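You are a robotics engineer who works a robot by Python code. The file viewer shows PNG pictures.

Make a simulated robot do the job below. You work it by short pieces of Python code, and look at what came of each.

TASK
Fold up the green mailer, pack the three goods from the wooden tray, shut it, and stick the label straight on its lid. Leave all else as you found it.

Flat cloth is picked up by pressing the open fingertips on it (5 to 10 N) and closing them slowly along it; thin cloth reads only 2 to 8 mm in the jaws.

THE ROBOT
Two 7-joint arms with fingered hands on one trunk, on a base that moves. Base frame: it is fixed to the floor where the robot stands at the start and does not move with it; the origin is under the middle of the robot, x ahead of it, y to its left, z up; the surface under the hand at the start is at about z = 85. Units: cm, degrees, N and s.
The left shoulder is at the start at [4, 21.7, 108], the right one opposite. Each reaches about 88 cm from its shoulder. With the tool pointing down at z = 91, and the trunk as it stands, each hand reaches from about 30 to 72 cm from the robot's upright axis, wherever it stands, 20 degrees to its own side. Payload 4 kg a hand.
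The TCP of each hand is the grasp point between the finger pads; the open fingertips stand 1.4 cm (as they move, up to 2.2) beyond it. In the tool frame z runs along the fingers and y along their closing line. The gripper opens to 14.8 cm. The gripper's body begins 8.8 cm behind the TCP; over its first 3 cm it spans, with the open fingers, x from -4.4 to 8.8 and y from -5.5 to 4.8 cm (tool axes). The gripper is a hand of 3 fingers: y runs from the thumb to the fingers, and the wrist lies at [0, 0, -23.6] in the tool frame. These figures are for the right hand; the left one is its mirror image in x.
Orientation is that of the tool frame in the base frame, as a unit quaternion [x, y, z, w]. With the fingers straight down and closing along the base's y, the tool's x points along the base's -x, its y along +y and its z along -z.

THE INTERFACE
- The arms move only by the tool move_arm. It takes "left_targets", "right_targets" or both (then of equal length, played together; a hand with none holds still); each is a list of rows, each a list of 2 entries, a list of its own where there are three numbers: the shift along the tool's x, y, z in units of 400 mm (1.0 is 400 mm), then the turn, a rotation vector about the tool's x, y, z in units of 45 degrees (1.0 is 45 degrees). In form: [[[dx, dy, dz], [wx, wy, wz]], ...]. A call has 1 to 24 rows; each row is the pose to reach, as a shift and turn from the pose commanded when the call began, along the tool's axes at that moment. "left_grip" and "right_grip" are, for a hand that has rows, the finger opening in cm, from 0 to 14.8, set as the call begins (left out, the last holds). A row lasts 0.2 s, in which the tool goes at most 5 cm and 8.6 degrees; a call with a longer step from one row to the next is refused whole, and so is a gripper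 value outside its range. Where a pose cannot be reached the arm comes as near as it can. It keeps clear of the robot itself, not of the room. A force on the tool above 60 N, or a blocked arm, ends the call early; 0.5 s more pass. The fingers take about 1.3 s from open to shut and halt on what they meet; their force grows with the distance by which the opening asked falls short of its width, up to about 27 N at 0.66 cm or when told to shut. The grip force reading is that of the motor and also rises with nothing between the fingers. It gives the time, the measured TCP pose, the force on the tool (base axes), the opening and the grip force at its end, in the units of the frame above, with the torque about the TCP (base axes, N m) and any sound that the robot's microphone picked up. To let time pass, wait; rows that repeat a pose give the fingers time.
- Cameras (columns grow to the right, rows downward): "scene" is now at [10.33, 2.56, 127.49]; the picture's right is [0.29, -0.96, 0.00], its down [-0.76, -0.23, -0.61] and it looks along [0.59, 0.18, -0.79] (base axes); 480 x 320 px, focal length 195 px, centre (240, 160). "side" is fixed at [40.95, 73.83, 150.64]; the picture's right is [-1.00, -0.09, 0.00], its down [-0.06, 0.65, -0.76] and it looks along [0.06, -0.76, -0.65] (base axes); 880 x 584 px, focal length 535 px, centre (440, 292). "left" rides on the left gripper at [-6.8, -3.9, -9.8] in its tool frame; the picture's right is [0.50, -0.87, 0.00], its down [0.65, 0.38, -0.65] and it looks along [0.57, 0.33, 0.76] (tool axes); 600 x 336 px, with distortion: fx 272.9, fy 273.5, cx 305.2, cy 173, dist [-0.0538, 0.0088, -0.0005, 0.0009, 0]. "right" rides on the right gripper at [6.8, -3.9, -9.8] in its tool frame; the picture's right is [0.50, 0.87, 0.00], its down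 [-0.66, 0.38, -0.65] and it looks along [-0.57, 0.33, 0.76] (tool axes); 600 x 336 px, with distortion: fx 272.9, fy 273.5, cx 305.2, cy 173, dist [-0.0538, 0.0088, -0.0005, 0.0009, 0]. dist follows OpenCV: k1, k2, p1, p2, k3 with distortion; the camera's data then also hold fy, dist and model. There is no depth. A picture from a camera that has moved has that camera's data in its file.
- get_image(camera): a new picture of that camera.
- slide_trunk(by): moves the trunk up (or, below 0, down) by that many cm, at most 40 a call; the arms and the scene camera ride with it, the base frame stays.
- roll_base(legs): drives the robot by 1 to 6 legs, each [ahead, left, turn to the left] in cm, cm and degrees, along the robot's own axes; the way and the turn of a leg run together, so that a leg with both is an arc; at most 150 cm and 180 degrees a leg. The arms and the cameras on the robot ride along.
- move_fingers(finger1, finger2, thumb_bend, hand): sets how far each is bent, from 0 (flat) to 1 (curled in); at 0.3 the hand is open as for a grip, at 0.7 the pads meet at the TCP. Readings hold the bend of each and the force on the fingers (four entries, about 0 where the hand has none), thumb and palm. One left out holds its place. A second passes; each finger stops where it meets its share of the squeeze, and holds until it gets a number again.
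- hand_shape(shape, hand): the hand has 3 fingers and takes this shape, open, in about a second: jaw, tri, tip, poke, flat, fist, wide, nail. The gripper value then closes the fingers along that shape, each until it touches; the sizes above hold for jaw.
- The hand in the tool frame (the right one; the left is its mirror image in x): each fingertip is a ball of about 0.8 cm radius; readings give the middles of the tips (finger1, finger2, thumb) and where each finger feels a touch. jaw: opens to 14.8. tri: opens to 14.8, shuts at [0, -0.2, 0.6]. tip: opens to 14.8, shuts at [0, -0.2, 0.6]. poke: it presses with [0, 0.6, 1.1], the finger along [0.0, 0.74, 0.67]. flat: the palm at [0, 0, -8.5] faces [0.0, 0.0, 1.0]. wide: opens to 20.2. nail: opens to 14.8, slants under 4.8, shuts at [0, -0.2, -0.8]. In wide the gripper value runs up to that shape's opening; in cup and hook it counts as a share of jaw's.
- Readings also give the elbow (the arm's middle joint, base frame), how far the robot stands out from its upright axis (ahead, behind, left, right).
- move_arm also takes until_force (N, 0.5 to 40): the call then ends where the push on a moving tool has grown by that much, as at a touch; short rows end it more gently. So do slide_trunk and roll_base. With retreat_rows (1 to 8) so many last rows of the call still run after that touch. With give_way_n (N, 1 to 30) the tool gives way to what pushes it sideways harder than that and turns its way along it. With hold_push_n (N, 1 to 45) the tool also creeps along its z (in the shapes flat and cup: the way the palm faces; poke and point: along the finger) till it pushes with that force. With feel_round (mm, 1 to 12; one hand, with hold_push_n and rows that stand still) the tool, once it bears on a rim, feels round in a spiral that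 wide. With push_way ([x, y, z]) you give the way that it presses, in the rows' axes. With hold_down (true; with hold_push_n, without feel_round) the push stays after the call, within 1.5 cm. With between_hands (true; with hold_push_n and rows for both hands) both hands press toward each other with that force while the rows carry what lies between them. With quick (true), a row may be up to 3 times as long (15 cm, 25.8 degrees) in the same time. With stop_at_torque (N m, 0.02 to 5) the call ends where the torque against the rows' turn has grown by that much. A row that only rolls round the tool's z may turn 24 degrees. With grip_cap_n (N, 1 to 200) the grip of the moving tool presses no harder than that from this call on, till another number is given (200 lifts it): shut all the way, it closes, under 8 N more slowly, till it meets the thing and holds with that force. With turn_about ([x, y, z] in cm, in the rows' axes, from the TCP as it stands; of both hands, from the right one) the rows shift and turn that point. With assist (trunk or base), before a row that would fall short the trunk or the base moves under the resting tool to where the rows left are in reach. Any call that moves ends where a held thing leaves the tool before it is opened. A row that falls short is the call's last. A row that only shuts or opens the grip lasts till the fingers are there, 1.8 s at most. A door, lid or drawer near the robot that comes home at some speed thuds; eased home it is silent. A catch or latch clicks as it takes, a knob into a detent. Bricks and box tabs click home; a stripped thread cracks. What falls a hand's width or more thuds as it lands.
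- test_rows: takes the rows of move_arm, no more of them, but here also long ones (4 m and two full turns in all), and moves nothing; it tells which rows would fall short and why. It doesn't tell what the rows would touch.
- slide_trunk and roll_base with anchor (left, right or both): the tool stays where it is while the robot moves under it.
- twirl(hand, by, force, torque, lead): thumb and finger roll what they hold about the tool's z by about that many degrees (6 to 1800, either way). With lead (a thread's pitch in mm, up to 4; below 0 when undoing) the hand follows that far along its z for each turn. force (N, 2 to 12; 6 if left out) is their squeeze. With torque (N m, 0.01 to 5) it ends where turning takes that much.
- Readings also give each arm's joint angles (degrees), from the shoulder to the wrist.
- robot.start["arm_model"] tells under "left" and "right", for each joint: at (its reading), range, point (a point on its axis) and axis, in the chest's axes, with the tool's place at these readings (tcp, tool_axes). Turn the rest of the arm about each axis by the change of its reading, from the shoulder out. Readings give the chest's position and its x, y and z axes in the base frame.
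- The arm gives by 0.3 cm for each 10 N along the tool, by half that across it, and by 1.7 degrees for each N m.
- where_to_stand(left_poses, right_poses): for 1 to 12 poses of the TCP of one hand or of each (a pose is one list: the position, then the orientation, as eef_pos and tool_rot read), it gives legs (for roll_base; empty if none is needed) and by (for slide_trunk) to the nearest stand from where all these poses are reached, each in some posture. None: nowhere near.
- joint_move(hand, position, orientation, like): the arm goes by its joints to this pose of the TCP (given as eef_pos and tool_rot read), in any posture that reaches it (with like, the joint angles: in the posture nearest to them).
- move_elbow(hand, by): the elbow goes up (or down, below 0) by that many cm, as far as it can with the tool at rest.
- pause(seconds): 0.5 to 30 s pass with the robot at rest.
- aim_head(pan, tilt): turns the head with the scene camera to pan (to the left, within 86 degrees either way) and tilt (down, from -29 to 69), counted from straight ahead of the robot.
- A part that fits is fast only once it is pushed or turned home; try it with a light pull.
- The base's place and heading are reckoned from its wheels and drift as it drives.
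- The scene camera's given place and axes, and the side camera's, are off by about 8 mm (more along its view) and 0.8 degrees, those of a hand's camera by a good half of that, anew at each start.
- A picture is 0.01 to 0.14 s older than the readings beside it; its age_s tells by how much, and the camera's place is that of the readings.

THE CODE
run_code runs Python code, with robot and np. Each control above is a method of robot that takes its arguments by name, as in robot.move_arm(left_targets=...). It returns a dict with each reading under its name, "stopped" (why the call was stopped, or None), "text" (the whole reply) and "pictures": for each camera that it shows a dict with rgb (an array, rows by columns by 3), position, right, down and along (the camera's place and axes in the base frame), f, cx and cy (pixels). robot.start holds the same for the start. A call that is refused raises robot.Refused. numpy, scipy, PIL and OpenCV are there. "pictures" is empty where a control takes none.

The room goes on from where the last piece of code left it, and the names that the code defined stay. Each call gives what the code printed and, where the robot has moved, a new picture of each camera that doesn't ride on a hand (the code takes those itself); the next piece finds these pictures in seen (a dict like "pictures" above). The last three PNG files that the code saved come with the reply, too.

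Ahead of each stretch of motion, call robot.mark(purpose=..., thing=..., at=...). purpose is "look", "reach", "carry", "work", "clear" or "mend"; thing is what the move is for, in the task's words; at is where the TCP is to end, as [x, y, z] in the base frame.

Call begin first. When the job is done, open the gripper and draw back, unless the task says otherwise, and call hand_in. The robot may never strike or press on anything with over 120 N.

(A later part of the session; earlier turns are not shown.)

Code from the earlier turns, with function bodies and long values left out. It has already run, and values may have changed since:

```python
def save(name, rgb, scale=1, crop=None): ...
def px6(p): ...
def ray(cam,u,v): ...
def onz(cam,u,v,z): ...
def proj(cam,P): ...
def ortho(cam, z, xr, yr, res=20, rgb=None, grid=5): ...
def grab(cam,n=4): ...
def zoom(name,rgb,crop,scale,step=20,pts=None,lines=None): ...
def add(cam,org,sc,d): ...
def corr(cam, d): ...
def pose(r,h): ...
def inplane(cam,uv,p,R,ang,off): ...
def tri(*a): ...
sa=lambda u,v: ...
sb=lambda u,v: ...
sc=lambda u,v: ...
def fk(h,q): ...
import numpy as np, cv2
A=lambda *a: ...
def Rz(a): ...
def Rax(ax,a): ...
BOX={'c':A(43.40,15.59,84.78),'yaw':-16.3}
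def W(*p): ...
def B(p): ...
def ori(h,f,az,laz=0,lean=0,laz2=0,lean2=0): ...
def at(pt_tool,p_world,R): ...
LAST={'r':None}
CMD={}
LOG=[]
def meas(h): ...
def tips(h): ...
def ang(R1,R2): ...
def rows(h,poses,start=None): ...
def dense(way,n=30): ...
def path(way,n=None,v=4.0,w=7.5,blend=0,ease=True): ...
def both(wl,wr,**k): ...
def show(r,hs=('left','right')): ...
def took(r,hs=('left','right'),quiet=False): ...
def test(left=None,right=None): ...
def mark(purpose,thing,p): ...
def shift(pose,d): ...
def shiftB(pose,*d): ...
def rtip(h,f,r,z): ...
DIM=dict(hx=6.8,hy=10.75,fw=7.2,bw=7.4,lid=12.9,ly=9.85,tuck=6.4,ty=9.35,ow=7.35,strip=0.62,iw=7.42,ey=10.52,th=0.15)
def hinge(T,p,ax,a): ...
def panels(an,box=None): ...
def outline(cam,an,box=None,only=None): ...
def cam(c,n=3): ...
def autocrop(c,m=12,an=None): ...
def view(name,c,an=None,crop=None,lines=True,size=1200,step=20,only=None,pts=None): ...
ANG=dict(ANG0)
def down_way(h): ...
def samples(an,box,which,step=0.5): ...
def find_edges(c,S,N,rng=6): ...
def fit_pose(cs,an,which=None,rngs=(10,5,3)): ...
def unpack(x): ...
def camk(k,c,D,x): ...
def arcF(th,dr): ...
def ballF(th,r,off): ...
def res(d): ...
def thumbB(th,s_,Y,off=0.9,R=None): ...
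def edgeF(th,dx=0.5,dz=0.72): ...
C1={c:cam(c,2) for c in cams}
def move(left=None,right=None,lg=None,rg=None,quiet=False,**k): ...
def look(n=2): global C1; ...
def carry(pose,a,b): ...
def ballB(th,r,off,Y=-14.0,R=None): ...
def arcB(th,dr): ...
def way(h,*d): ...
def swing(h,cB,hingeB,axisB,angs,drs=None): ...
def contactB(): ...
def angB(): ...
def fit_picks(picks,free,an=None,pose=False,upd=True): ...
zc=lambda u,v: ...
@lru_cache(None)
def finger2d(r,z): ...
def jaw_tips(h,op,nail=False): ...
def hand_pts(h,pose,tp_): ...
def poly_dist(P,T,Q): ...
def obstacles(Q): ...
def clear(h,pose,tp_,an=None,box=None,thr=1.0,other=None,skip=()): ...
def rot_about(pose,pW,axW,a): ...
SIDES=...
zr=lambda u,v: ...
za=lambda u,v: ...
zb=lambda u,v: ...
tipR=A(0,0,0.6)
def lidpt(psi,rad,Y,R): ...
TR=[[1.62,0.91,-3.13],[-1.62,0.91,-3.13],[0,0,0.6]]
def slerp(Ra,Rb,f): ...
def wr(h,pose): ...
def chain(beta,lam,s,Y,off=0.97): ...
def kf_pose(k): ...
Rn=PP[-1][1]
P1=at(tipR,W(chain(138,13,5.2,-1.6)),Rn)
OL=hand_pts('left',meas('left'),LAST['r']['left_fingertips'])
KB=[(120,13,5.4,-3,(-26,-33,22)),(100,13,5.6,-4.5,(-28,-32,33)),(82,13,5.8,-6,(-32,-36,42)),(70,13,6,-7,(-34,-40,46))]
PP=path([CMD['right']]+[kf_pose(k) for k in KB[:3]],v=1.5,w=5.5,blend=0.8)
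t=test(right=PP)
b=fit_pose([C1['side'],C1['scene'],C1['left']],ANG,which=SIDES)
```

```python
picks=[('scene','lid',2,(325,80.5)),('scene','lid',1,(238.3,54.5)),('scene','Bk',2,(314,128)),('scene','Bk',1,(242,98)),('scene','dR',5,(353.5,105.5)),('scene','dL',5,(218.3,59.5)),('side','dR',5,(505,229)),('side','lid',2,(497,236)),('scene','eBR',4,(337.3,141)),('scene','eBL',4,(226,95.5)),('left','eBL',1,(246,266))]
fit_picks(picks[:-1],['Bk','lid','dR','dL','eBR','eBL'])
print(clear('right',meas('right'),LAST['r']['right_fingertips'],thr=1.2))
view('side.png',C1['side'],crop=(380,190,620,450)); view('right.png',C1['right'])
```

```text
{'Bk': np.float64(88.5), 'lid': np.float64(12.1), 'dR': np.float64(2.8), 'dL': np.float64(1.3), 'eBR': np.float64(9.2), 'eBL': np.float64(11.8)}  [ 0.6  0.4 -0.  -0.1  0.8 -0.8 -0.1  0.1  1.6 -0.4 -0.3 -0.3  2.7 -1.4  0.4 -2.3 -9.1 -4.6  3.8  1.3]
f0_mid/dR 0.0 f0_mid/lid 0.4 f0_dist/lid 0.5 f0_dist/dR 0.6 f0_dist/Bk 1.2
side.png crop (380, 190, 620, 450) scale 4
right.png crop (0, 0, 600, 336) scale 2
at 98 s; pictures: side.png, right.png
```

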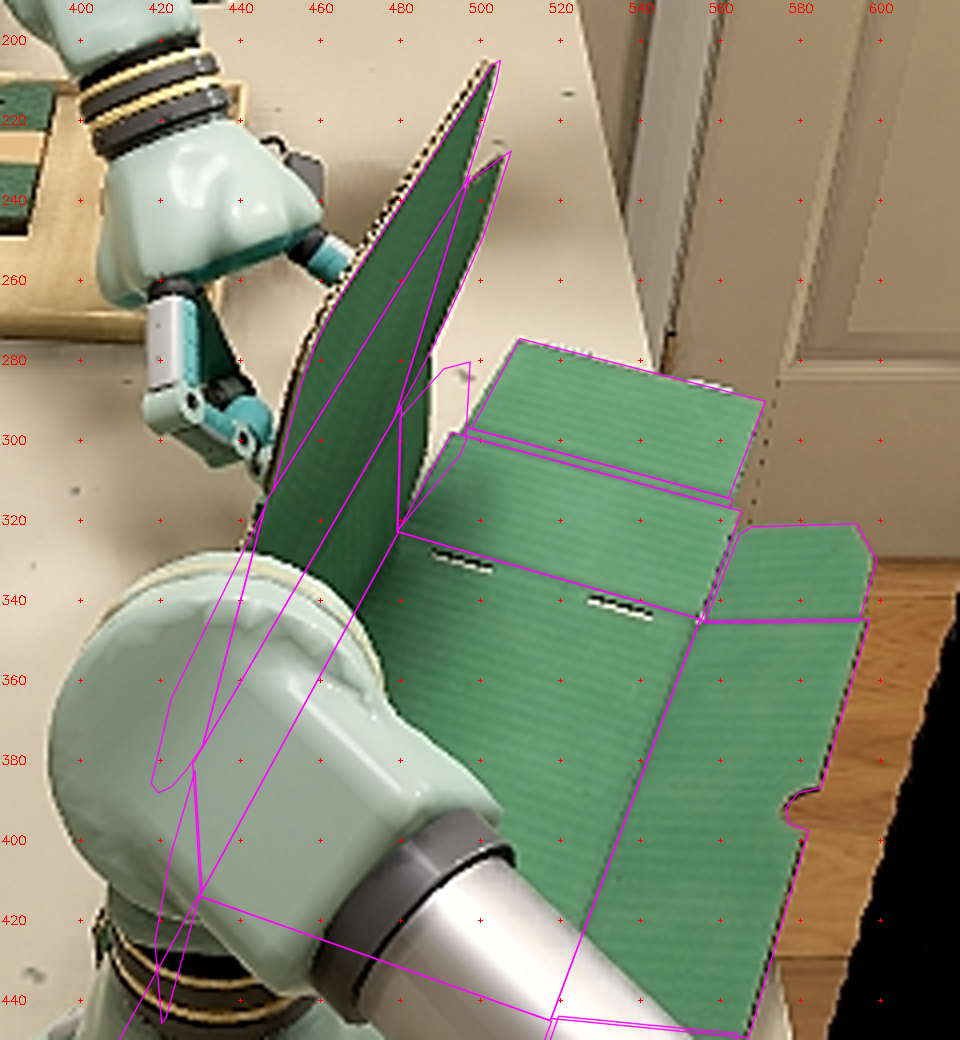

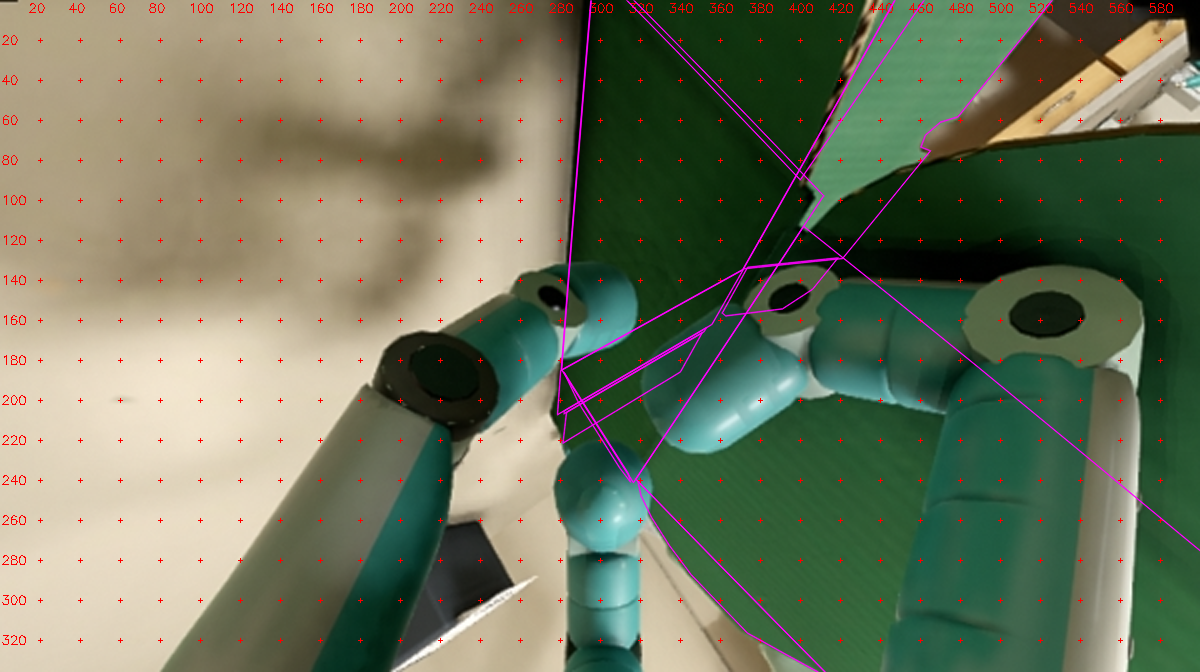

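```python
ANG.update(eBR=0,eBL=0,Bk=88.0)
hF=A(-6.8,0,0.12)
def fpt(phi,s,Y,off=0.97):
    a=np.radians(phi); return hF+s*A(-np.cos(a),0,np.sin(a))+off*A(-np.sin(a),0,-np.cos(a))+A(0,Y,0)
def mind(h,pose,tp_,an,name):
    N,Q,Rr=hand_pts(h,pose,tp_); P,T=panels(an)[name]; d=poly_dist(P,T,Q)-DIM['th']/2-Rr; return d.min(),N[int(d.argmin())]
Rf=ori('right',2,-135,-120,8); Rf2=ori('right',2,-135,-140,14)
FP=[]
for phi,s,R in[(22.6,6.7,Rf),(35,6.7,Rf),(50,6.6,Rf),(70,6.4,Rf),(90,6.3,Rf),(110,6.2,slerp(Rf,Rf2,0.5) if False else Rf),(125,6.2,Rf2),(137,6.2,Rf2),(148,6.2,Rf2)]:
    an=dict(ANG,F=phi); off=0.97
    for it in range(6):
        P=at(tipR,W(fpt(phi,s,4.5,off)),R); d,n=mind('right',P,TR,an,'F'); off-=d
    FP.append(P); print(phi,'off %.2f'%off,n,B(P[0]+R@tipR).round(2),'wr %.1f'%wr('right',P),clear('right',P,TR,an,thr=1.0,other=OL))
CMD['right']=meas('right')
w1=at(tipR,W(12.0,-15,7.5),ori('right',2,-50,-55,36))
w2=at(tipR,W(7.0,-23.5,7.5),ori('right',2,-75,-80,27))
w3=at(tipR,W(-3.0,-17,8.5),ori('right',2,-100,-100,18))
w4=at(tipR,W(-13.5,1,6.5),Rf)
w5=at(tipR,W(-15.2,4.5,2.0),Rf)
w6=shiftB(FP[0],-0.5,0,-0.15)
PP=path([CMD['right'],w1,w2,w3,w4,w5,w6],v=4.2,w=7.5,blend=1.8); print(len(PP))
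for P in PP: print(B(P[0]).round(1),P[0].round(1),clear('right',P,TR,thr=1.2,other=OL))
t=test(right=PP); 
```

```text
22.6 off 1.12 f2_dist [-13.41   4.5    1.66] wr 46.2 f2_dist/F -0.0 f2_tip/F 0.2 f2_mid/F 0.6 f2_tip/table 0.8
35 off 0.95 f2_dist [-12.83   4.5    3.19] wr 46.6 f2_dist/F 0.0 f2_tip/F 0.1 f2_mid/F 0.8
50 off 0.91 f2_tip [-11.74   4.5    4.59] wr 47.2 f2_tip/F -0.0 f2_dist/F 0.1 f2_mid/F 1.0
70 off 0.94 f2_tip [-9.87  4.5   5.81] wr 48.1 f2_tip/F 0.0 f2_dist/F 0.2
90 off 0.98 f2_tip [-7.78  4.5   6.42] wr 49.1 f2_tip/F -0.0 f2_dist/F 0.3
110 off 1.01 f2_tip [-5.63  4.5   6.29] wr 50.0 f2_tip/F 0.0 f2_dist/F 0.4
125 off 1.04 f2_tip [-4.09  4.5   5.79] wr 48.5 f2_tip/F 0.0 f2_dist/F 0.4
137 off 1.05 f2_tip [-2.98  4.5   5.12] wr 48.9 f2_tip/F -0.0 f2_dist/F 0.4
148 off 1.06 f2_tip [-2.11  4.5   4.31] wr 49.2 f2_tip/F 0.0 f2_dist/F 0.4
18
[10.2 -7.9  6.5] [43.7  6.3 91.5] f0_mid/dR 0.1 f0_dist/dR 0.8 f0_dist/lid 1.0
[ 11.1 -11.1   7.2] [43.5  3.  92.2] f0_mid/dR 0.4
[ 11.9 -14.3   7.8] [43.2 -0.2 92.8] 
[ 11.2 -16.9   8. ] [41.7 -2.5 93. ] 
[  9.8 -19.2   8. ] [39.7 -4.2 93. ] 
[  8.4 -21.5   8. ] [37.6 -5.9 93. ] 
[  6.8 -23.1   8.1] [35.6 -7.  93.1] 
[  4.3 -22.    8.3] [33.6 -5.1 93.3] 
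[  1.5 -20.2   8.6] [31.5 -2.5 93.6] 
[ -1.2 -18.4   8.9] [29.5  0.1 93.9] f1_mid/dR 0.4 f1_prox/dR 1.2
[ -3.7 -16.    8.9] [27.9  3.2 93.9] 
[ -5.7 -12.5   8.6] [27.1  7.1 93.6] 
[-7.8 -9.1  8.2] [26.3 11.  93.2] 
[-9.8 -5.6  7.8] [25.5 14.9 92.8] 
[-11.8  -2.1   7.4] [24.7 18.8 92.4] 
[-13.7   1.2   6.5] [24.  22.6 91.5] 
[-14.8   3.7   3.6] [23.7 25.3 88.6] f2_tip/F 0.4 f2_dist/F 0.7
[-14.    4.4   2.1] [24.7 25.8 87.1] f2_dist/F 0.5 f2_tip/F 0.6 f2_tip/table 0.7 f2_dist/table 0.9 f2_mid/F 1.1
right hand would fall short: row 13, 14, 15, 16, 17, 18 (row 13: joint 5, 7 at its end (1 is at the shoulder); short by 0.6 cm and 1.0 degrees; another posture of the arm reaches the last pose; with assist the robot looks for a place from which the rows are in reach)
right fingertips at the last pose, as now bent (base frame): [[24.4, 27.3, 90.5], [25.8, 24.5, 90.4], [24.7, 25.9, 86.5]]
at 98 s; pictures: scene, side
```

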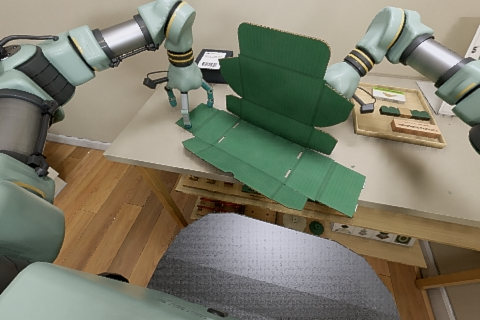

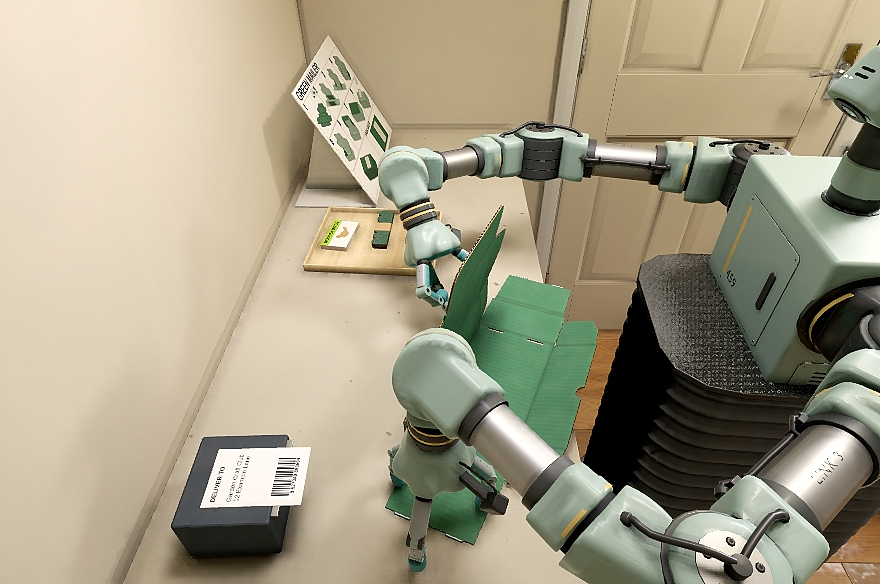

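```python
def ok(left=None,right=None):
    a={}
    if left is not None: a['left_targets']=rows('left',left)
    if right is not None: a['right_targets']=rows('right',right)
    t=robot.test_rows(**a)['text']; return 'OK' if 'short' not in t else t.split('\n')[0][:150]
for Y in(-5,-2.5,4.5):
  for az in(-105,-120,-135):
    for laz,lean in((-120,8),(-150,18),(-90,20)):
        R=ori('right',2,az,laz,lean)
        print(Y,az,laz,lean,ok(right=[w1,w2,w3,at(tipR,W(-15,Y,4),R),at(tipR,W(-13.4,Y,1.7),R),at(tipR,W(-7.8,Y,6.4),R),at(tipR,W(-2.1,Y,4.3),R)]))
print({h:[(j['range']) for j in robot.start['arm_model'][h]['joints']] if 'joints' in robot.start['arm_model'][h] else robot.start['arm_model'][h] for h in ('right',)})
```

```text
-5 -105 -120 8 right hand would fall short: row 4, 5 (row 4: joint 5, 7 at its end (1 is at the shoulder); short by 2.4 cm and 2.0 degrees; another posture of the ar
-5 -105 -150 18 right hand would fall short: row 4, 5, 6 (row 4: joint 5, 7 at its end (1 is at the shoulder); short by 7.5 cm and 7.0 degrees; another posture of the
-5 -105 -90 20 right hand would fall short: row 4, 5 (row 4: joint 5, 7 at its end (1 is at the shoulder); short by 4.0 cm and 2.0 degrees; another posture of the ar
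-5 -120 -120 8 right hand would fall short: row 4, 5, 6 (row 4: joint 5, 7 at its end (1 is at the shoulder); short by 7.8 cm and 10.0 degrees; another posture of th
-5 -120 -150 18 right hand would fall short: row 4, 5, 6, 7 (row 4: joint 5, 7 at its end (1 is at the shoulder); short by 10.1 cm and 14.0 degrees; another posture o
-5 -120 -90 20 right hand would fall short: row 4, 5, 6, 7 (row 4: joint 5, 7 at its end (1 is at the shoulder); short by 7.7 cm and 9.0 degrees; another posture of 
-5 -135 -120 8 right hand would fall short: row 4, 5, 6, 7 (row 4: joint 5, 7 at its end (1 is at the shoulder); short by 10.3 cm and 22.0 degrees; another posture o
-5 -135 -150 18 right hand would fall short: row 4, 5, 6, 7 (row 4: joint 5, 7 at its end (1 is at the shoulder); short by 11.7 cm and 24.0 degrees; another posture o
-5 -135 -90 20 right hand would fall short: row 4, 5, 6, 7 (row 4: joint 5, 7 at its end (1 is at the shoulder); short by 9.8 cm and 21.0 degrees; another posture of
-2.5 -105 -120 8 right hand would fall short: row 4, 5 (row 4: joint 5, 7 at its end (1 is at the shoulder); short by 2.6 cm and 2.0 degrees; another posture of the ar
-2.5 -105 -150 18 right hand would fall short: row 4, 5, 6 (row 4: joint 5, 7 at its end (1 is at the shoulder); short by 8.3 cm and 7.0 degrees; another posture of the
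-2.5 -105 -90 20 right hand would fall short: row 4, 5 (row 4: joint 5, 7 at its end (1 is at the shoulder); short by 4.7 cm and 2.0 degrees; another posture of the ar
-2.5 -120 -120 8 right hand would fall short: row 4, 5, 6 (row 4: joint 5, 7 at its end (1 is at the shoulder); short by 8.9 cm and 11.0 degrees; another posture of th
-2.5 -120 -150 18 right hand would fall short: row 4, 5, 6, 7 (row 4: joint 5, 7 at its end (1 is at the shoulder); short by 11.4 cm and 14.0 degrees; another posture o
-2.5 -120 -90 20 right hand would fall short: row 4, 5, 6, 7 (row 4: joint 5, 7 at its end (1 is at the shoulder); short by 8.8 cm and 10.0 degrees; another posture of
-2.5 -135 -120 8 right hand would fall short: row 4, 5, 6, 7 (row 4: joint 5, 7 at its end (1 is at the shoulder); short by 11.5 cm and 22.0 degrees; another posture o
-2.5 -135 -150 18 right hand would fall short: row 4, 5, 6, 7 (row 4: joint 5, 7 at its end (1 is at the shoulder); short by 13.0 cm and 24.0 degrees; another posture o
-2.5 -135 -90 20 right hand would fall short: row 4, 5, 6, 7 (row 4: joint 5, 7 at its end (1 is at the shoulder); short by 11.1 cm and 21.0 degrees; another posture o
4.5 -105 -120 8 OK
4.5 -105 -150 18 right hand would fall short: row 4, 5, 6 (row 4: joint 5, 7 at its end (1 is at the shoulder); short by 10.7 cm and 7.0 degrees; another posture of th
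4.5 -105 -90 20 right hand would fall short: row 4, 5 (row 4: joint 5, 7 at its end (1 is at the shoulder); short by 6.4 cm and 2.0 degrees; another posture of the ar
4.5 -120 -120 8 right hand would fall short: row 4, 5, 6 (row 4: joint 5, 7 at its end (1 is at the shoulder); short by 11.7 cm and 10.0 degrees; another posture of t
4.5 -120 -150 18 right hand would fall short: row 4, 5, 6, 7 (row 4: joint 5, 7 at its end (1 is at the shoulder); short by 14.8 cm and 14.0 degrees; another posture o
4.5 -120 -90 20 right hand would fall short: row 4, 5, 6, 7 (row 4: joint 5, 7 at its end (1 is at the shoulder); short by 12.2 cm and 11.0 degrees; another posture o
4.5 -135 -120 8 right hand would fall short: row 4, 5, 6, 7 (row 4: joint 5, 7 at its end (1 is at the shoulder); short by 15.3 cm and 22.0 degrees; another posture o
4.5 -135 -150 18 right hand would fall short: row 4, 5, 6, 7 (row 4: joint 5, 7 at its end (1 is at the shoulder); short by 17.1 cm and 25.0 degrees; another posture o
4.5 -135 -90 20 right hand would fall short: row 4, 5, 6, 7 (row 4: joint 5, 7 at its end (1 is at the shoulder); short by 14.9 cm and 22.0 degrees; another posture o
{'right': {'at': [117.2, 9.36, -85.95, 83.68, -108.01, 125.35, 123.88], 'range': [[-66.0, 170.0], [-23.0, 147.0], [-147.0, 147.0], [2.0, 144.0], [-164.0, 164.0], [-164.0, 164.0], [-172.0, 172.0]], 'point': [[3.56, -14.83, 0.07], [3.56, -21.85, 0.06], [13.16, -23.64, 5.04], [35.88, -24.86, 17.07], [40.31, -17.14, 20.05], [44.22, 0.99, 23.61], [44.25, 1.01, 18.11]], 'axis': [[0.0, -1.0, -0.0018], [0.4606, 0.0016, -0.8876], [0.8758, -0.1635, 0.4542], [-0.4697, -0.0713, 0.88], [0.2072, 0.96, 0.1883], [-0.4773, 0.7222, -0.5006], [0.0062, 0.0036, -1.0]], 'slides': [False, False, False, False, False, False, False], 'tcp': [44.37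, 1.08, 0.04], 'tool_axes': [[-1.0, 0.0032, -0.0062], [0.0032, 1.0, 0.0036], [0.0062, 0.0036, -1.0]]}}
at 98 s; pictures: scene, side
```

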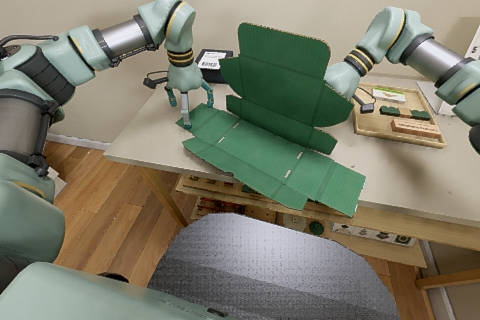

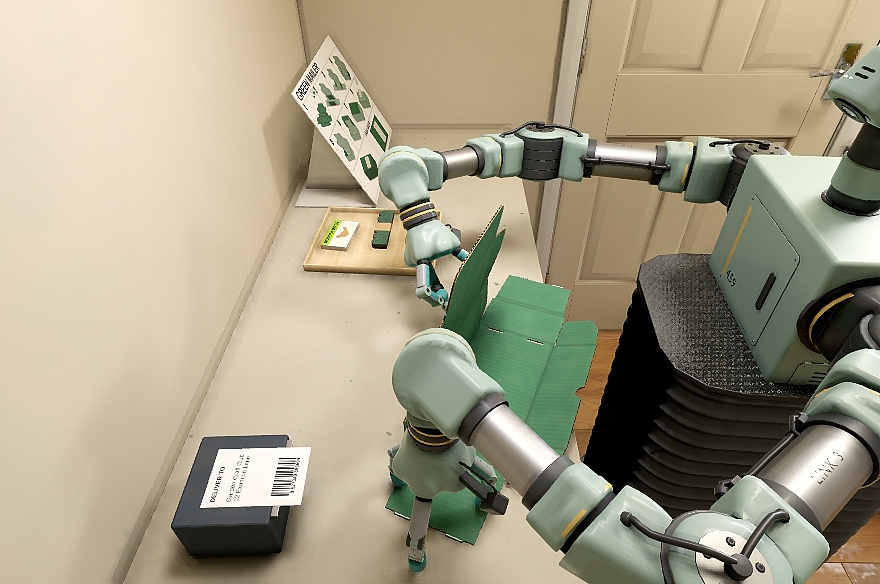

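```python
JT=jaw_tips('right',4.6)
print(finger2d(3.1,0.6).round(2))
Rf=ori('right',0,-168,180,13); Rf2=ori('right',0,-168,-170,15)
def plan_front(JT,Y=4.5,R0=Rf,R1=Rf2):
    FP=[]
    for phi,s,R in[(22.6,6.75,R0),(35,6.7,R0),(50,6.6,R0),(70,6.4,R0),(90,6.2,R0),(110,6.1,R0),(125,6.1,R1),(137,6.1,R1),(148,6.1,R1)]:
        an=dict(ANG,F=phi); off=0.97
        for it in range(6):
            P=at(JT[0],W(fpt(phi,s,Y,off)),R); N,Q,Rr=hand_pts('right',P,JT); Pn,T=panels(an)['F']; d=poly_dist(Pn,T,Q)-DIM['th']/2-Rr
            d=min(x for x,n in zip(d,N) if n.startswith('f0')); off-=d
        FP.append(P); print(phi,'off %.2f'%off,B(P[0]+R@JT[0]).round(2),'wr %.1f'%wr('right',P),clear('right',P,JT,an,thr=1.0,other=OL))
    return FP
FP=plan_front(JT)
w1=at(tipR,W(12.3,-15,7.5),ori('right',2,-38,-52,36))
w2=at(tipR,W(6.5,-24,7.5),ori('right',2,-44,-80,25))
w3=at(tipR,W(-3.5,-19,8.5),ori('right',2,-48,-125,14))
w4=at(JT[0],W(-14.5,1,6.8),Rf)
w5=shiftB(FP[0],-1.9,0,1.6)
w6=shiftB(FP[0],-0.9,0,-0.2)
PP=path([CMD['right'],w1,w2,w3,w4,w5,w6],v=4.2,w=7.5,blend=1.5); print(len(PP))
for i,P in enumerate(PP): print(B(P[0]).round(1),P[0].round(1),clear('right',P,TR if i<10 else JT,thr=1.2,other=OL))
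print(ok(right=PP),ok(right=[w1,w2,w3,w4,w6]+FP))
```

```text
[[ 3.4  -9.3 ]
 [ 5.72 -4.2 ]
 [ 4.57 -0.9 ]
 [ 3.1   0.6 ]]
22.6 off 0.97 [-13.41   4.5    1.82] wr 49.4 f0_dist/F -0.0 f0_tip/F 0.1 f1_tip/F 0.3 f1_dist/F 0.6 f2_tip/F 0.9 f0_tip/table 1.0
35 off 0.89 [-12.8    4.5    3.23] wr 49.7 f0_tip/F 0.0 f0_dist/F 0.0
50 off 0.91 [-11.74   4.5    4.59] wr 50.2 f0_tip/F -0.0 f0_dist/F 0.2
70 off 0.94 [-9.87  4.5   5.81] wr 51.1 f0_tip/F 0.0 f0_dist/F 0.3
90 off 0.98 [-7.78  4.5   6.32] wr 51.9 f0_tip/F 0.0 f0_dist/F 0.4
110 off 1.01 [-5.66  4.5   6.2 ] wr 52.8 f0_tip/F -0.0 f0_dist/F 0.5
125 off 1.04 [-4.15  4.5   5.71] wr 52.0 f0_tip/F -0.0 f0_dist/F 0.5
137 off 1.05 [-3.06  4.5   5.05] wr 52.4 f0_tip/F 0.0 f0_dist/F 0.5
148 off 1.06 [-2.19  4.5   4.25] wr 52.7 f0_tip/F 0.0 f0_dist/F 0.5
16
[10.4 -8.2  6.6] [43.7  6.  91.6] f0_mid/dR 0.3 f0_dist/dR 1.0
[ 11.5 -12.    7.3] [43.6  2.1 92.3] 
[ 12.  -15.8   8. ] [42.9 -1.7 93. ] 
[  9.9 -19.2   8. ] [39.8 -4.2 93. ] 
[  7.7 -22.5   8. ] [36.6 -6.7 93. ] 
[  4.6 -23.3   8.2] [33.5 -6.4 93.2] 
[  1.1 -21.5   8.6] [30.7 -3.6 93.6] 
[ -2.4 -19.7   9. ] [27.9 -0.8 94. ] 
[ -4.6 -16.5   9. ] [26.9  3.  94. ] 
[ -6.1 -12.8   8.8] [26.7  6.9 93.8] 
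[-7.5 -9.1  8.6] [26.5 10.9 93.6] 
[-8.9 -5.4  8.4] [26.3 14.9 93.4] 
[-10.4  -1.7   8.2] [26.1 18.9 93.2] 
[-11.7   2.    7.6] [26.  22.7 92.6] 
[-12.3   4.8   4.8] [26.4 25.5 89.8] f0_tip/F 0.8
[-11.5   5.1   2.9] [27.3 25.7 87.9] f1_tip/F -0.3 f1_dist/F 0.1 f2_tip/F 0.4 f0_tip/F 0.7 f0_dist/F 0.7 f0_tip/table 0.8 f2_dist/F 0.8 f0_dist/table 1.0
OK OK
at 98 s; pictures: scene, side
```

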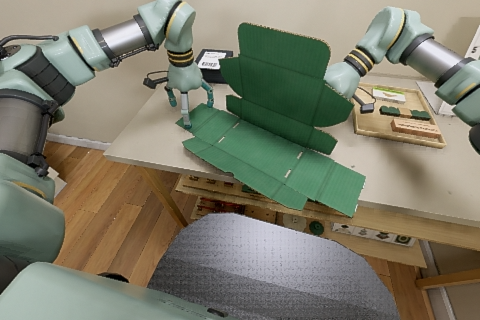

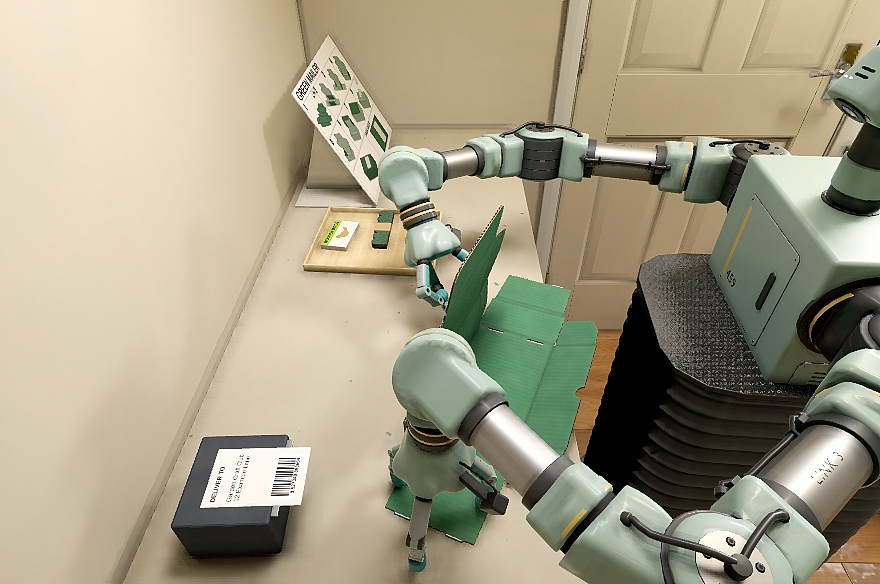

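```python
JT=jaw_tips('right',5.6); FP=plan_front(JT)
w4=at(JT[0],W(-15.0,1,6.8),Rf); w5=shiftB(FP[0],-1.7,0,2.2)
PP=path([CMD['right'],w1,w2,w3,w4,w5],v=4.2,w=7.5,blend=1.5); print(len(PP))
mark('reach','green mailer',FP[0][0])
move(right=PP[:9],quiet=True)
try:
    r=move(right=PP[9:],rg=5.6); print(r['right_shape'],r['right_fingertips'])
except robot.Refused as e: print('refused',e)
look(2); view('right.png',C1['right']); view('side.png',C1['side'],crop=(380,190,660,500))
```

```text
22.6 off 1.00 [-13.42   4.5    1.79] wr 49.6 f0_dist/F 0.0 f0_tip/F 0.1 f1_tip/F 0.6 f0_tip/table 0.9
35 off 0.90 [-12.8    4.5    3.23] wr 50.0 f0_dist/F 0.0 f0_tip/F 0.0
50 off 0.91 [-11.74   4.5    4.59] wr 50.5 f0_tip/F -0.0 f0_dist/F 0.1
70 off 0.94 [-9.87  4.5   5.81] wr 51.4 f0_tip/F 0.0 f0_dist/F 0.3
90 off 0.98 [-7.78  4.5   6.32] wr 52.2 f0_tip/F 0.0 f0_dist/F 0.4
110 off 1.01 [-5.66  4.5   6.2 ] wr 53.1 f0_tip/F -0.0 f0_dist/F 0.5
125 off 1.04 [-4.15  4.5   5.71] wr 52.4 f0_tip/F -0.0 f0_dist/F 0.5
137 off 1.05 [-3.06  4.5   5.05] wr 52.8 f0_tip/F 0.0 f0_dist/F 0.5
148 off 1.06 [-2.19  4.5   4.25] wr 53.1 f0_tip/F 0.0 f0_dist/F 0.5
15
t 102.1 stopped: None
  right tcpB [-12.06   5.12   5.52] F_B [ 0.06 -0.19  0.  ] open 0.0 gf 0.0 ff [0.0, 0.0, 0.1, 0.0, 0.1, 0.0] q [104.0, -15.4, -89.1, 93.9, -125.3, 115.2, 137.2]
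     tipsB [[-14.51, 4.66, 8.23], [-12.17, 6.87, 8.79], [-11.84, 5.1, 4.9]]
  + left_still pressing with : 28
  + left_touch : [[-5.27, 3.69, 1.48], [5.35, 3.79, 1.5], None]
  + right joints allow a turn about the tool's z of : [60.0, -310.0]
   right err [-0.24 -0.12  0.15] 0.4 elbow [27.51, -0.16, 114.44]
poke [[1.63, 0.86, -3.19], [-1.64, 0.9, -3.2], [-0.04, -0.07, 0.65]]
right.png crop (0, 0, 600, 336) scale 2
side.png crop (380, 190, 660, 500) scale 3
at 102 s; pictures: scene, side, right.png, side.png
```

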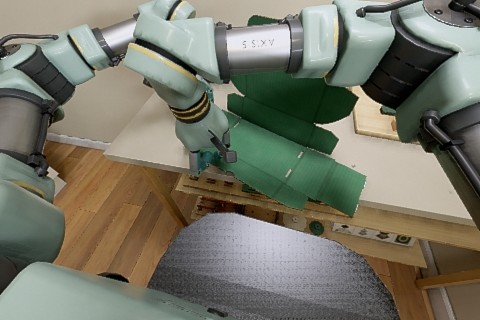

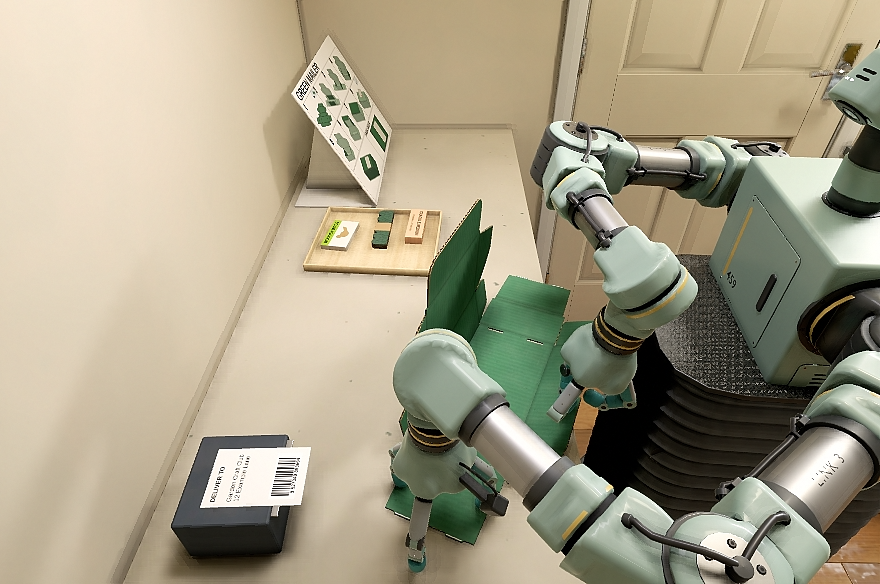

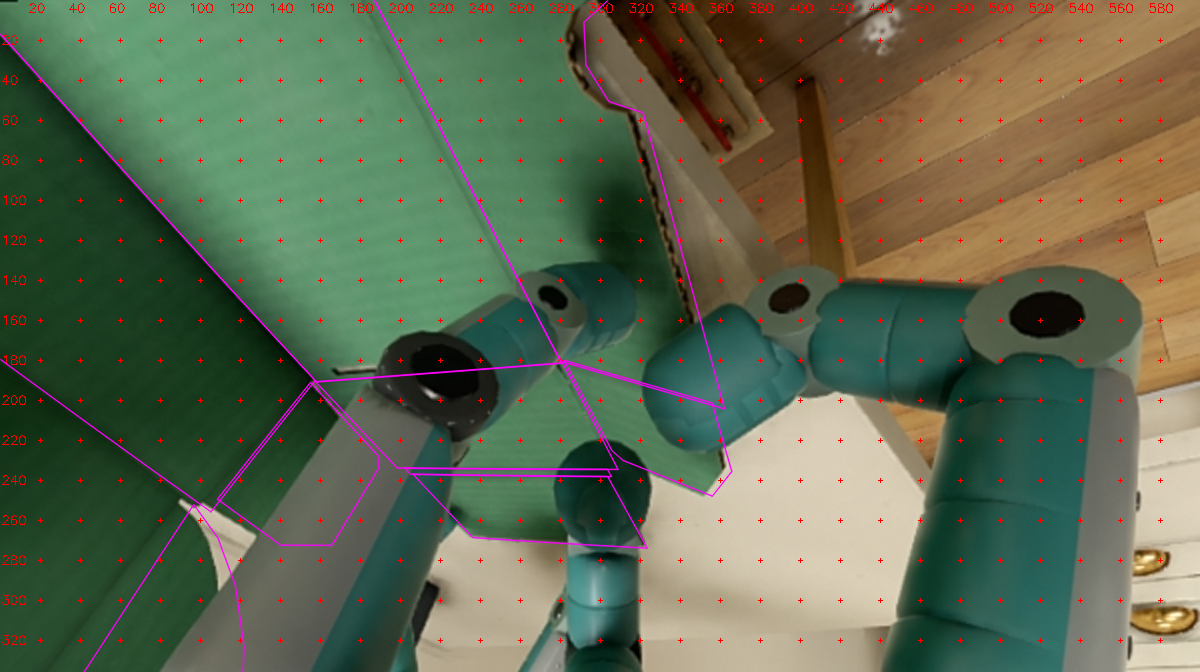

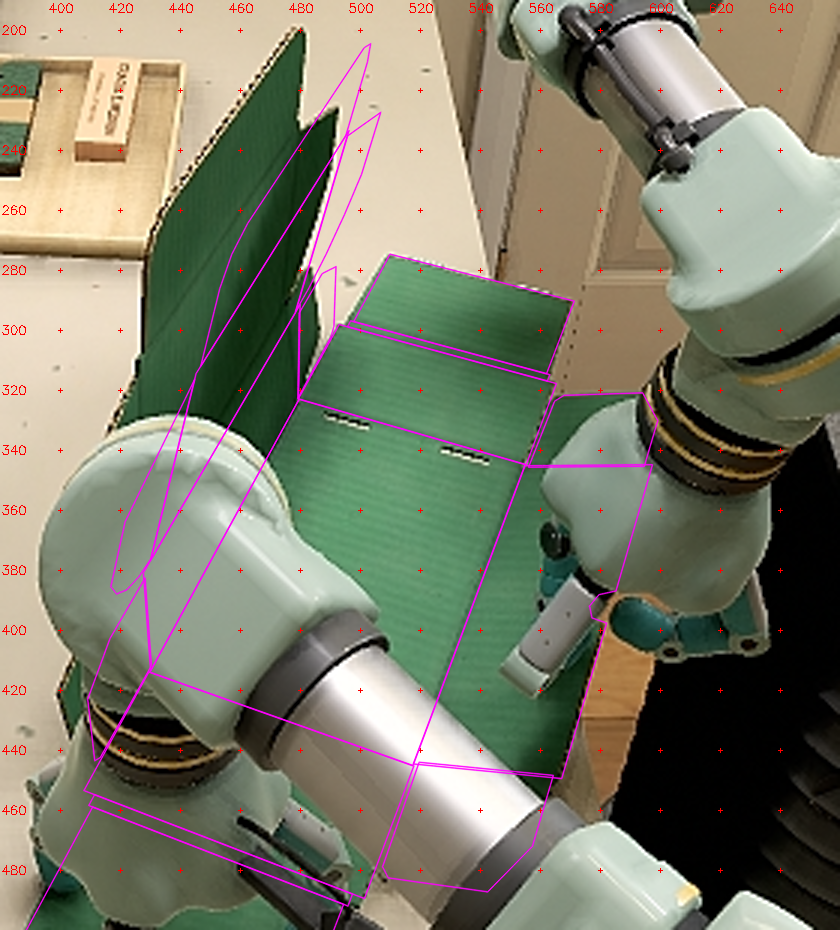

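```python
fit_picks([('side','dR',5,(492.5,226)),('side','lid',2,(479.5,232))],['Bk'])
mark('reach','green mailer',FP[0][0])
took(robot.hand_shape(shape='jaw',hand='right'),('right',))
Pe=shiftB(FP[0],-0.3,0,-0.15)
PP=path([CMD['right'],shiftB(Pe,-0.7,0,0.3),Pe],n=5,blend=0.5)
r=move(right=PP,rg=5.6); print(r['right_fingertips'])
look(2); view('right.png',C1['right'])
```

```text
{'Bk': np.float64(80.3)}  [ 0.7 -2.3 -0.1 -3.1]
t 103.0 stopped: None
  right tcpB [-12.06   5.11   5.5 ] F_B [-0.06 -0.44 -0.8 ] open 14.65 gf 0.0 ff [0.0, 0.0, 0.0, 0.0, 0.2, 0.0] q [104.0, -15.4, -89.1, 93.8, -125.3, 115.3, 137.2]
     tipsB [[-19.7, 3.39, 3.15], [-9.48, 12.74, 5.4], [-6.66, -0.82, 5.95]]
  + left_still pressing with : 28
  + left_touch : [[-5.35, 3.74, 1.41], [5.36, 3.66, 1.43], None]
t 105.5 stopped: None
  right tcpB [-10.18   5.13   3.06] F_B [1.1  0.48 0.2 ] open 5.62 gf 0.0 ff [0.0, 0.1, 0.0, 0.0, 0.0, 0.0] q [101.8, -14.7, -91.9, 92.4, -126.6, 113.1, 136.1]
     tipsB [[-13.5, 4.37, 1.75], [-8.95, 8.55, 2.7], [-7.7, 2.48, 3.07]]
  + left_still pressing with : 28
  + left_touch : [[-5.37, 3.75, 1.5], [5.53, 3.63, 1.39], None]
  + right joints allow a turn about the tool's z of : [60.0, -310.0]
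   right err [ 0.24 -0.12  0.04] 0.4 elbow [28.18, -0.59, 113.39]
[[3.12, 1.81, 0.53], [-3.13, 1.79, 0.61], [-0.02, -3.59, 0.57]]
right.png crop (0, 0, 600, 336) scale 2
at 106 s; pictures: scene, side, right.png
```

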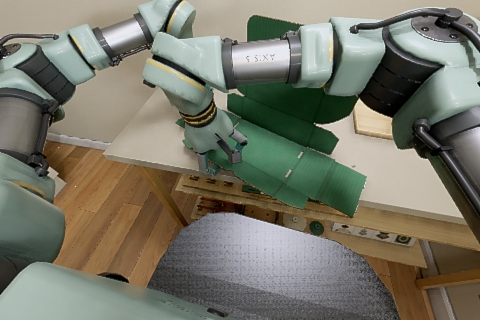

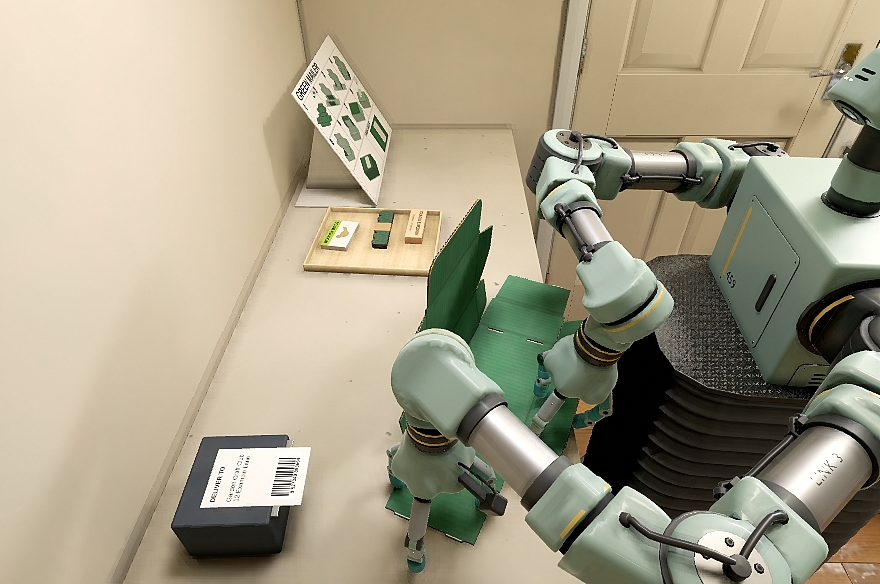

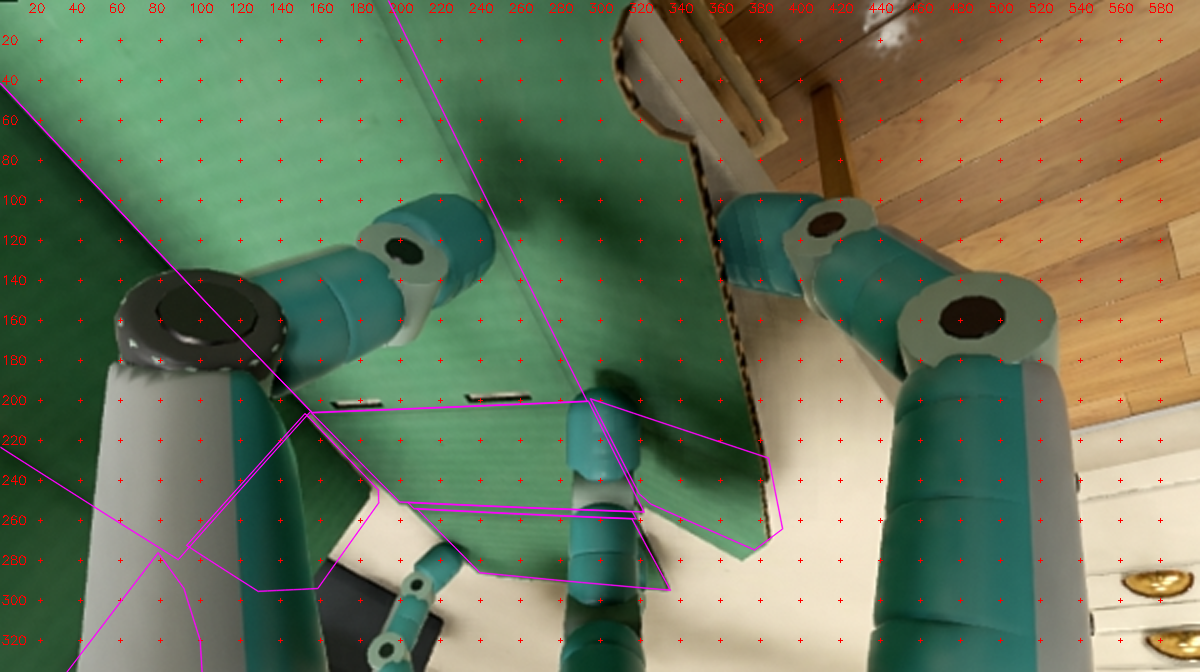

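```python
c=C1['right']
for uv in[(346,70),(384,245),(372,279)]:
    print(uv,[B(onz(c,np.array(uv),85+z)).round(2) for z in(2.2,2.6,3.0)])
for uv in[(190,0),(235,90),(280,178),(233,199),(265,198.5),(165,202),(190,201.5),(0,40),(100,148)]: print(uv,B(onz(c,np.array(uv),85.25)).round(2))
view('left.png',C1['left'])
```

```text
Traceback (most recent call last):
  File "code74", line 3, in <module>
    print(uv,[B(onz(c,np.array(uv),85+z)).round(2) for z in(2.2,2.6,3.0)])
                ~~~^^^^^^^^^^^^^^^^^^^^^
TypeError: onz() missing 1 required positional argument: 'z'
at 106 s; pictures: none, as the robot has not moved
```

```python
for uv in[(346,70),(384,245),(372,279)]:
    print(uv,[B(onz(c,*uv,85+z)).round(2) for z in(2.2,2.6,3.0)])
for uv in[(190,0),(235,90),(280,178),(233,199),(265,198.5),(165,202),(190,201.5),(0,40),(100,148)]: print(uv,B(onz(c,*uv,85.25)).round(2))
view('left.png',C1['left'])
```

```text
(346, 70) [array([-12.76,   1.6 ,   2.2 ]), array([-12.84,   1.44,   2.6 ]), array([-12.92,   1.28,   3.  ])]
(384, 245) [array([-12.74,  13.14,   2.2 ]), array([-12.82,  12.51,   2.6 ]), array([-12.9 ,  11.88,   3.  ])]
(372, 279) [array([-11.31,  17.88,   2.2 ]), array([-11.45,  17.06,   2.6 ]), array([-11.59,  16.24,   3.  ])]
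(190, 0) [-6.64 -2.11  0.25]
(235, 90) [-6.63  2.15  0.25]
(280, 178) [-6.66  8.49  0.25]
(233, 199) [-1.94 10.27  0.25]
(265, 198.5) [-4.68 10.38  0.25]
(165, 202) [ 5.2  10.24  0.25]
(190, 201.5) [ 2.4  10.32  0.25]
(0, 40) [ 6.65 -4.09  0.25]
(100, 148) [6.75 4.01 0.25]
left.png crop (0, 0, 600, 336) scale 2
at 106 s; pictures: left.png
```

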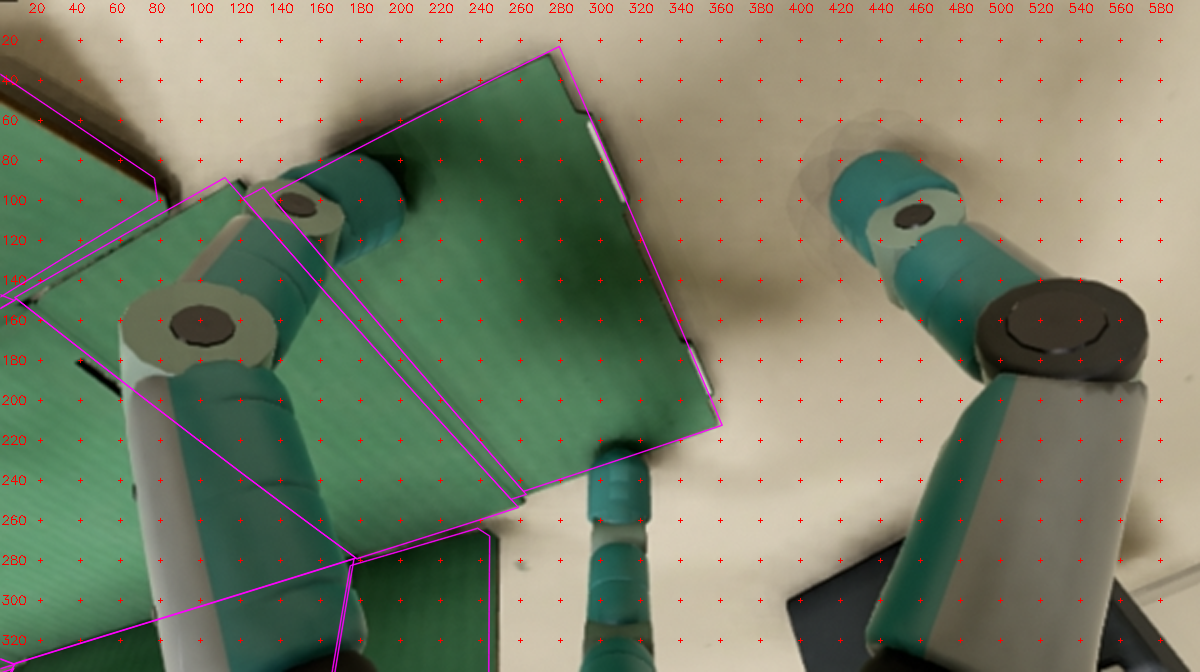

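```python
DIM.update(fw=6.9,hx=6.75); BOX['c']=W(0.08,0,0); hF=A(-6.75,0,0.12); hB=A(6.75,0,0.12)
JT=jaw_tips('right',5.6); FP=[]
for phi,s,R in[(22.6,6.45,Rf),(33,6.3,Rf),(48,6.1,Rf),(68,5.9,Rf),(90,5.8,Rf),(110,5.8,Rf),(124,5.8,Rf2),(135,5.8,Rf2),(142,5.8,Rf2),(152,5.8,Rf2)]:
    an=dict(ANG,F=phi); off=0.97
    for it in range(6):
        P=at(JT[0],W(fpt(phi,s,4.5,off)),R); N,Q,Rr=hand_pts('right',P,JT); Pn,T=panels(an)['F']; d=poly_dist(Pn,T,Q)-DIM['th']/2-Rr
        d=min(x for x,n in zip(d,N) if n.startswith('f0')); off-=d
    FP.append(P); print(phi,'off %.2f'%off,B(P[0]+R@JT[0]).round(2),clear('right',P,JT,an,thr=0.8,other=OL))
mark('work','green mailer',FP[-1][0])
PP=path([CMD['right']]+FP[:8],v=1.2,w=4,blend=0.4); print(len(PP))
r=move(right=PP)
look(2); view('right.png',C1['right'],an=dict(ANG,F=135))
```

```text
22.6 off 1.00 [-13.09   4.5    1.68] f0_dist/F -0.0 f0_tip/F 0.1 f1_tip/F 0.6
33 off 0.91 [-12.53   4.5    2.78] f0_dist/F -0.0 f0_tip/F 0.0
48 off 0.90 [-11.5    4.5    4.05] f0_tip/F 0.0 f0_dist/F 0.1
68 off 0.94 [-9.83  4.5   5.24] f0_tip/F -0.0 f0_dist/F 0.3
90 off 0.97 [-7.72  4.5   5.92] f0_tip/F 0.0 f0_dist/F 0.4
110 off 1.01 [-5.72  4.5   5.92] f0_tip/F -0.0 f0_dist/F 0.5
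124 off 1.03 [-4.36  4.5   5.51] f0_tip/F 0.0 f0_dist/F 0.5
135 off 1.05 [-3.39  4.5   4.96] f0_tip/F 0.0 f0_dist/F 0.5
142 off 1.06 [-2.83  4.5   4.52] f0_tip/F -0.0 f0_dist/F 0.5
152 off 1.07 [-2.13  4.5   3.79] f0_tip/F -0.0 f0_dist/F 0.5
11
t 108.3 stopped: None
  right tcpB [-0.27  5.36  6.66] F_B [-3.83  0.71  0.5 ] open 5.62 gf 0.1 ff [3.4, 0.1, 0.0, 0.0, 0.0, 0.0] q [104.0, -7.5, -91.5, 83.4, -126.3, 110.4, 121.8]
     tipsB [[-3.36, 4.62, 5.38], [0.98, 8.79, 6.51], [2.21, 2.7, 6.6]]
  + left_still pressing with : 28
  + left_touch : [[-5.52, 3.77, 1.48], [5.49, 3.74, 1.43], None]
  + right_touch : [[3.22, 1.36, 1.5], None, None]
  + right joints allow a turn about the tool's z of : [70.0, -300.0]
   right err [-0.13  0.16  0.19] 0.4 elbow [29.06, -4.81, 114.66]
right.png crop (0, 0, 600, 336) scale 2
at 108 s; pictures: scene, side, right.png
```

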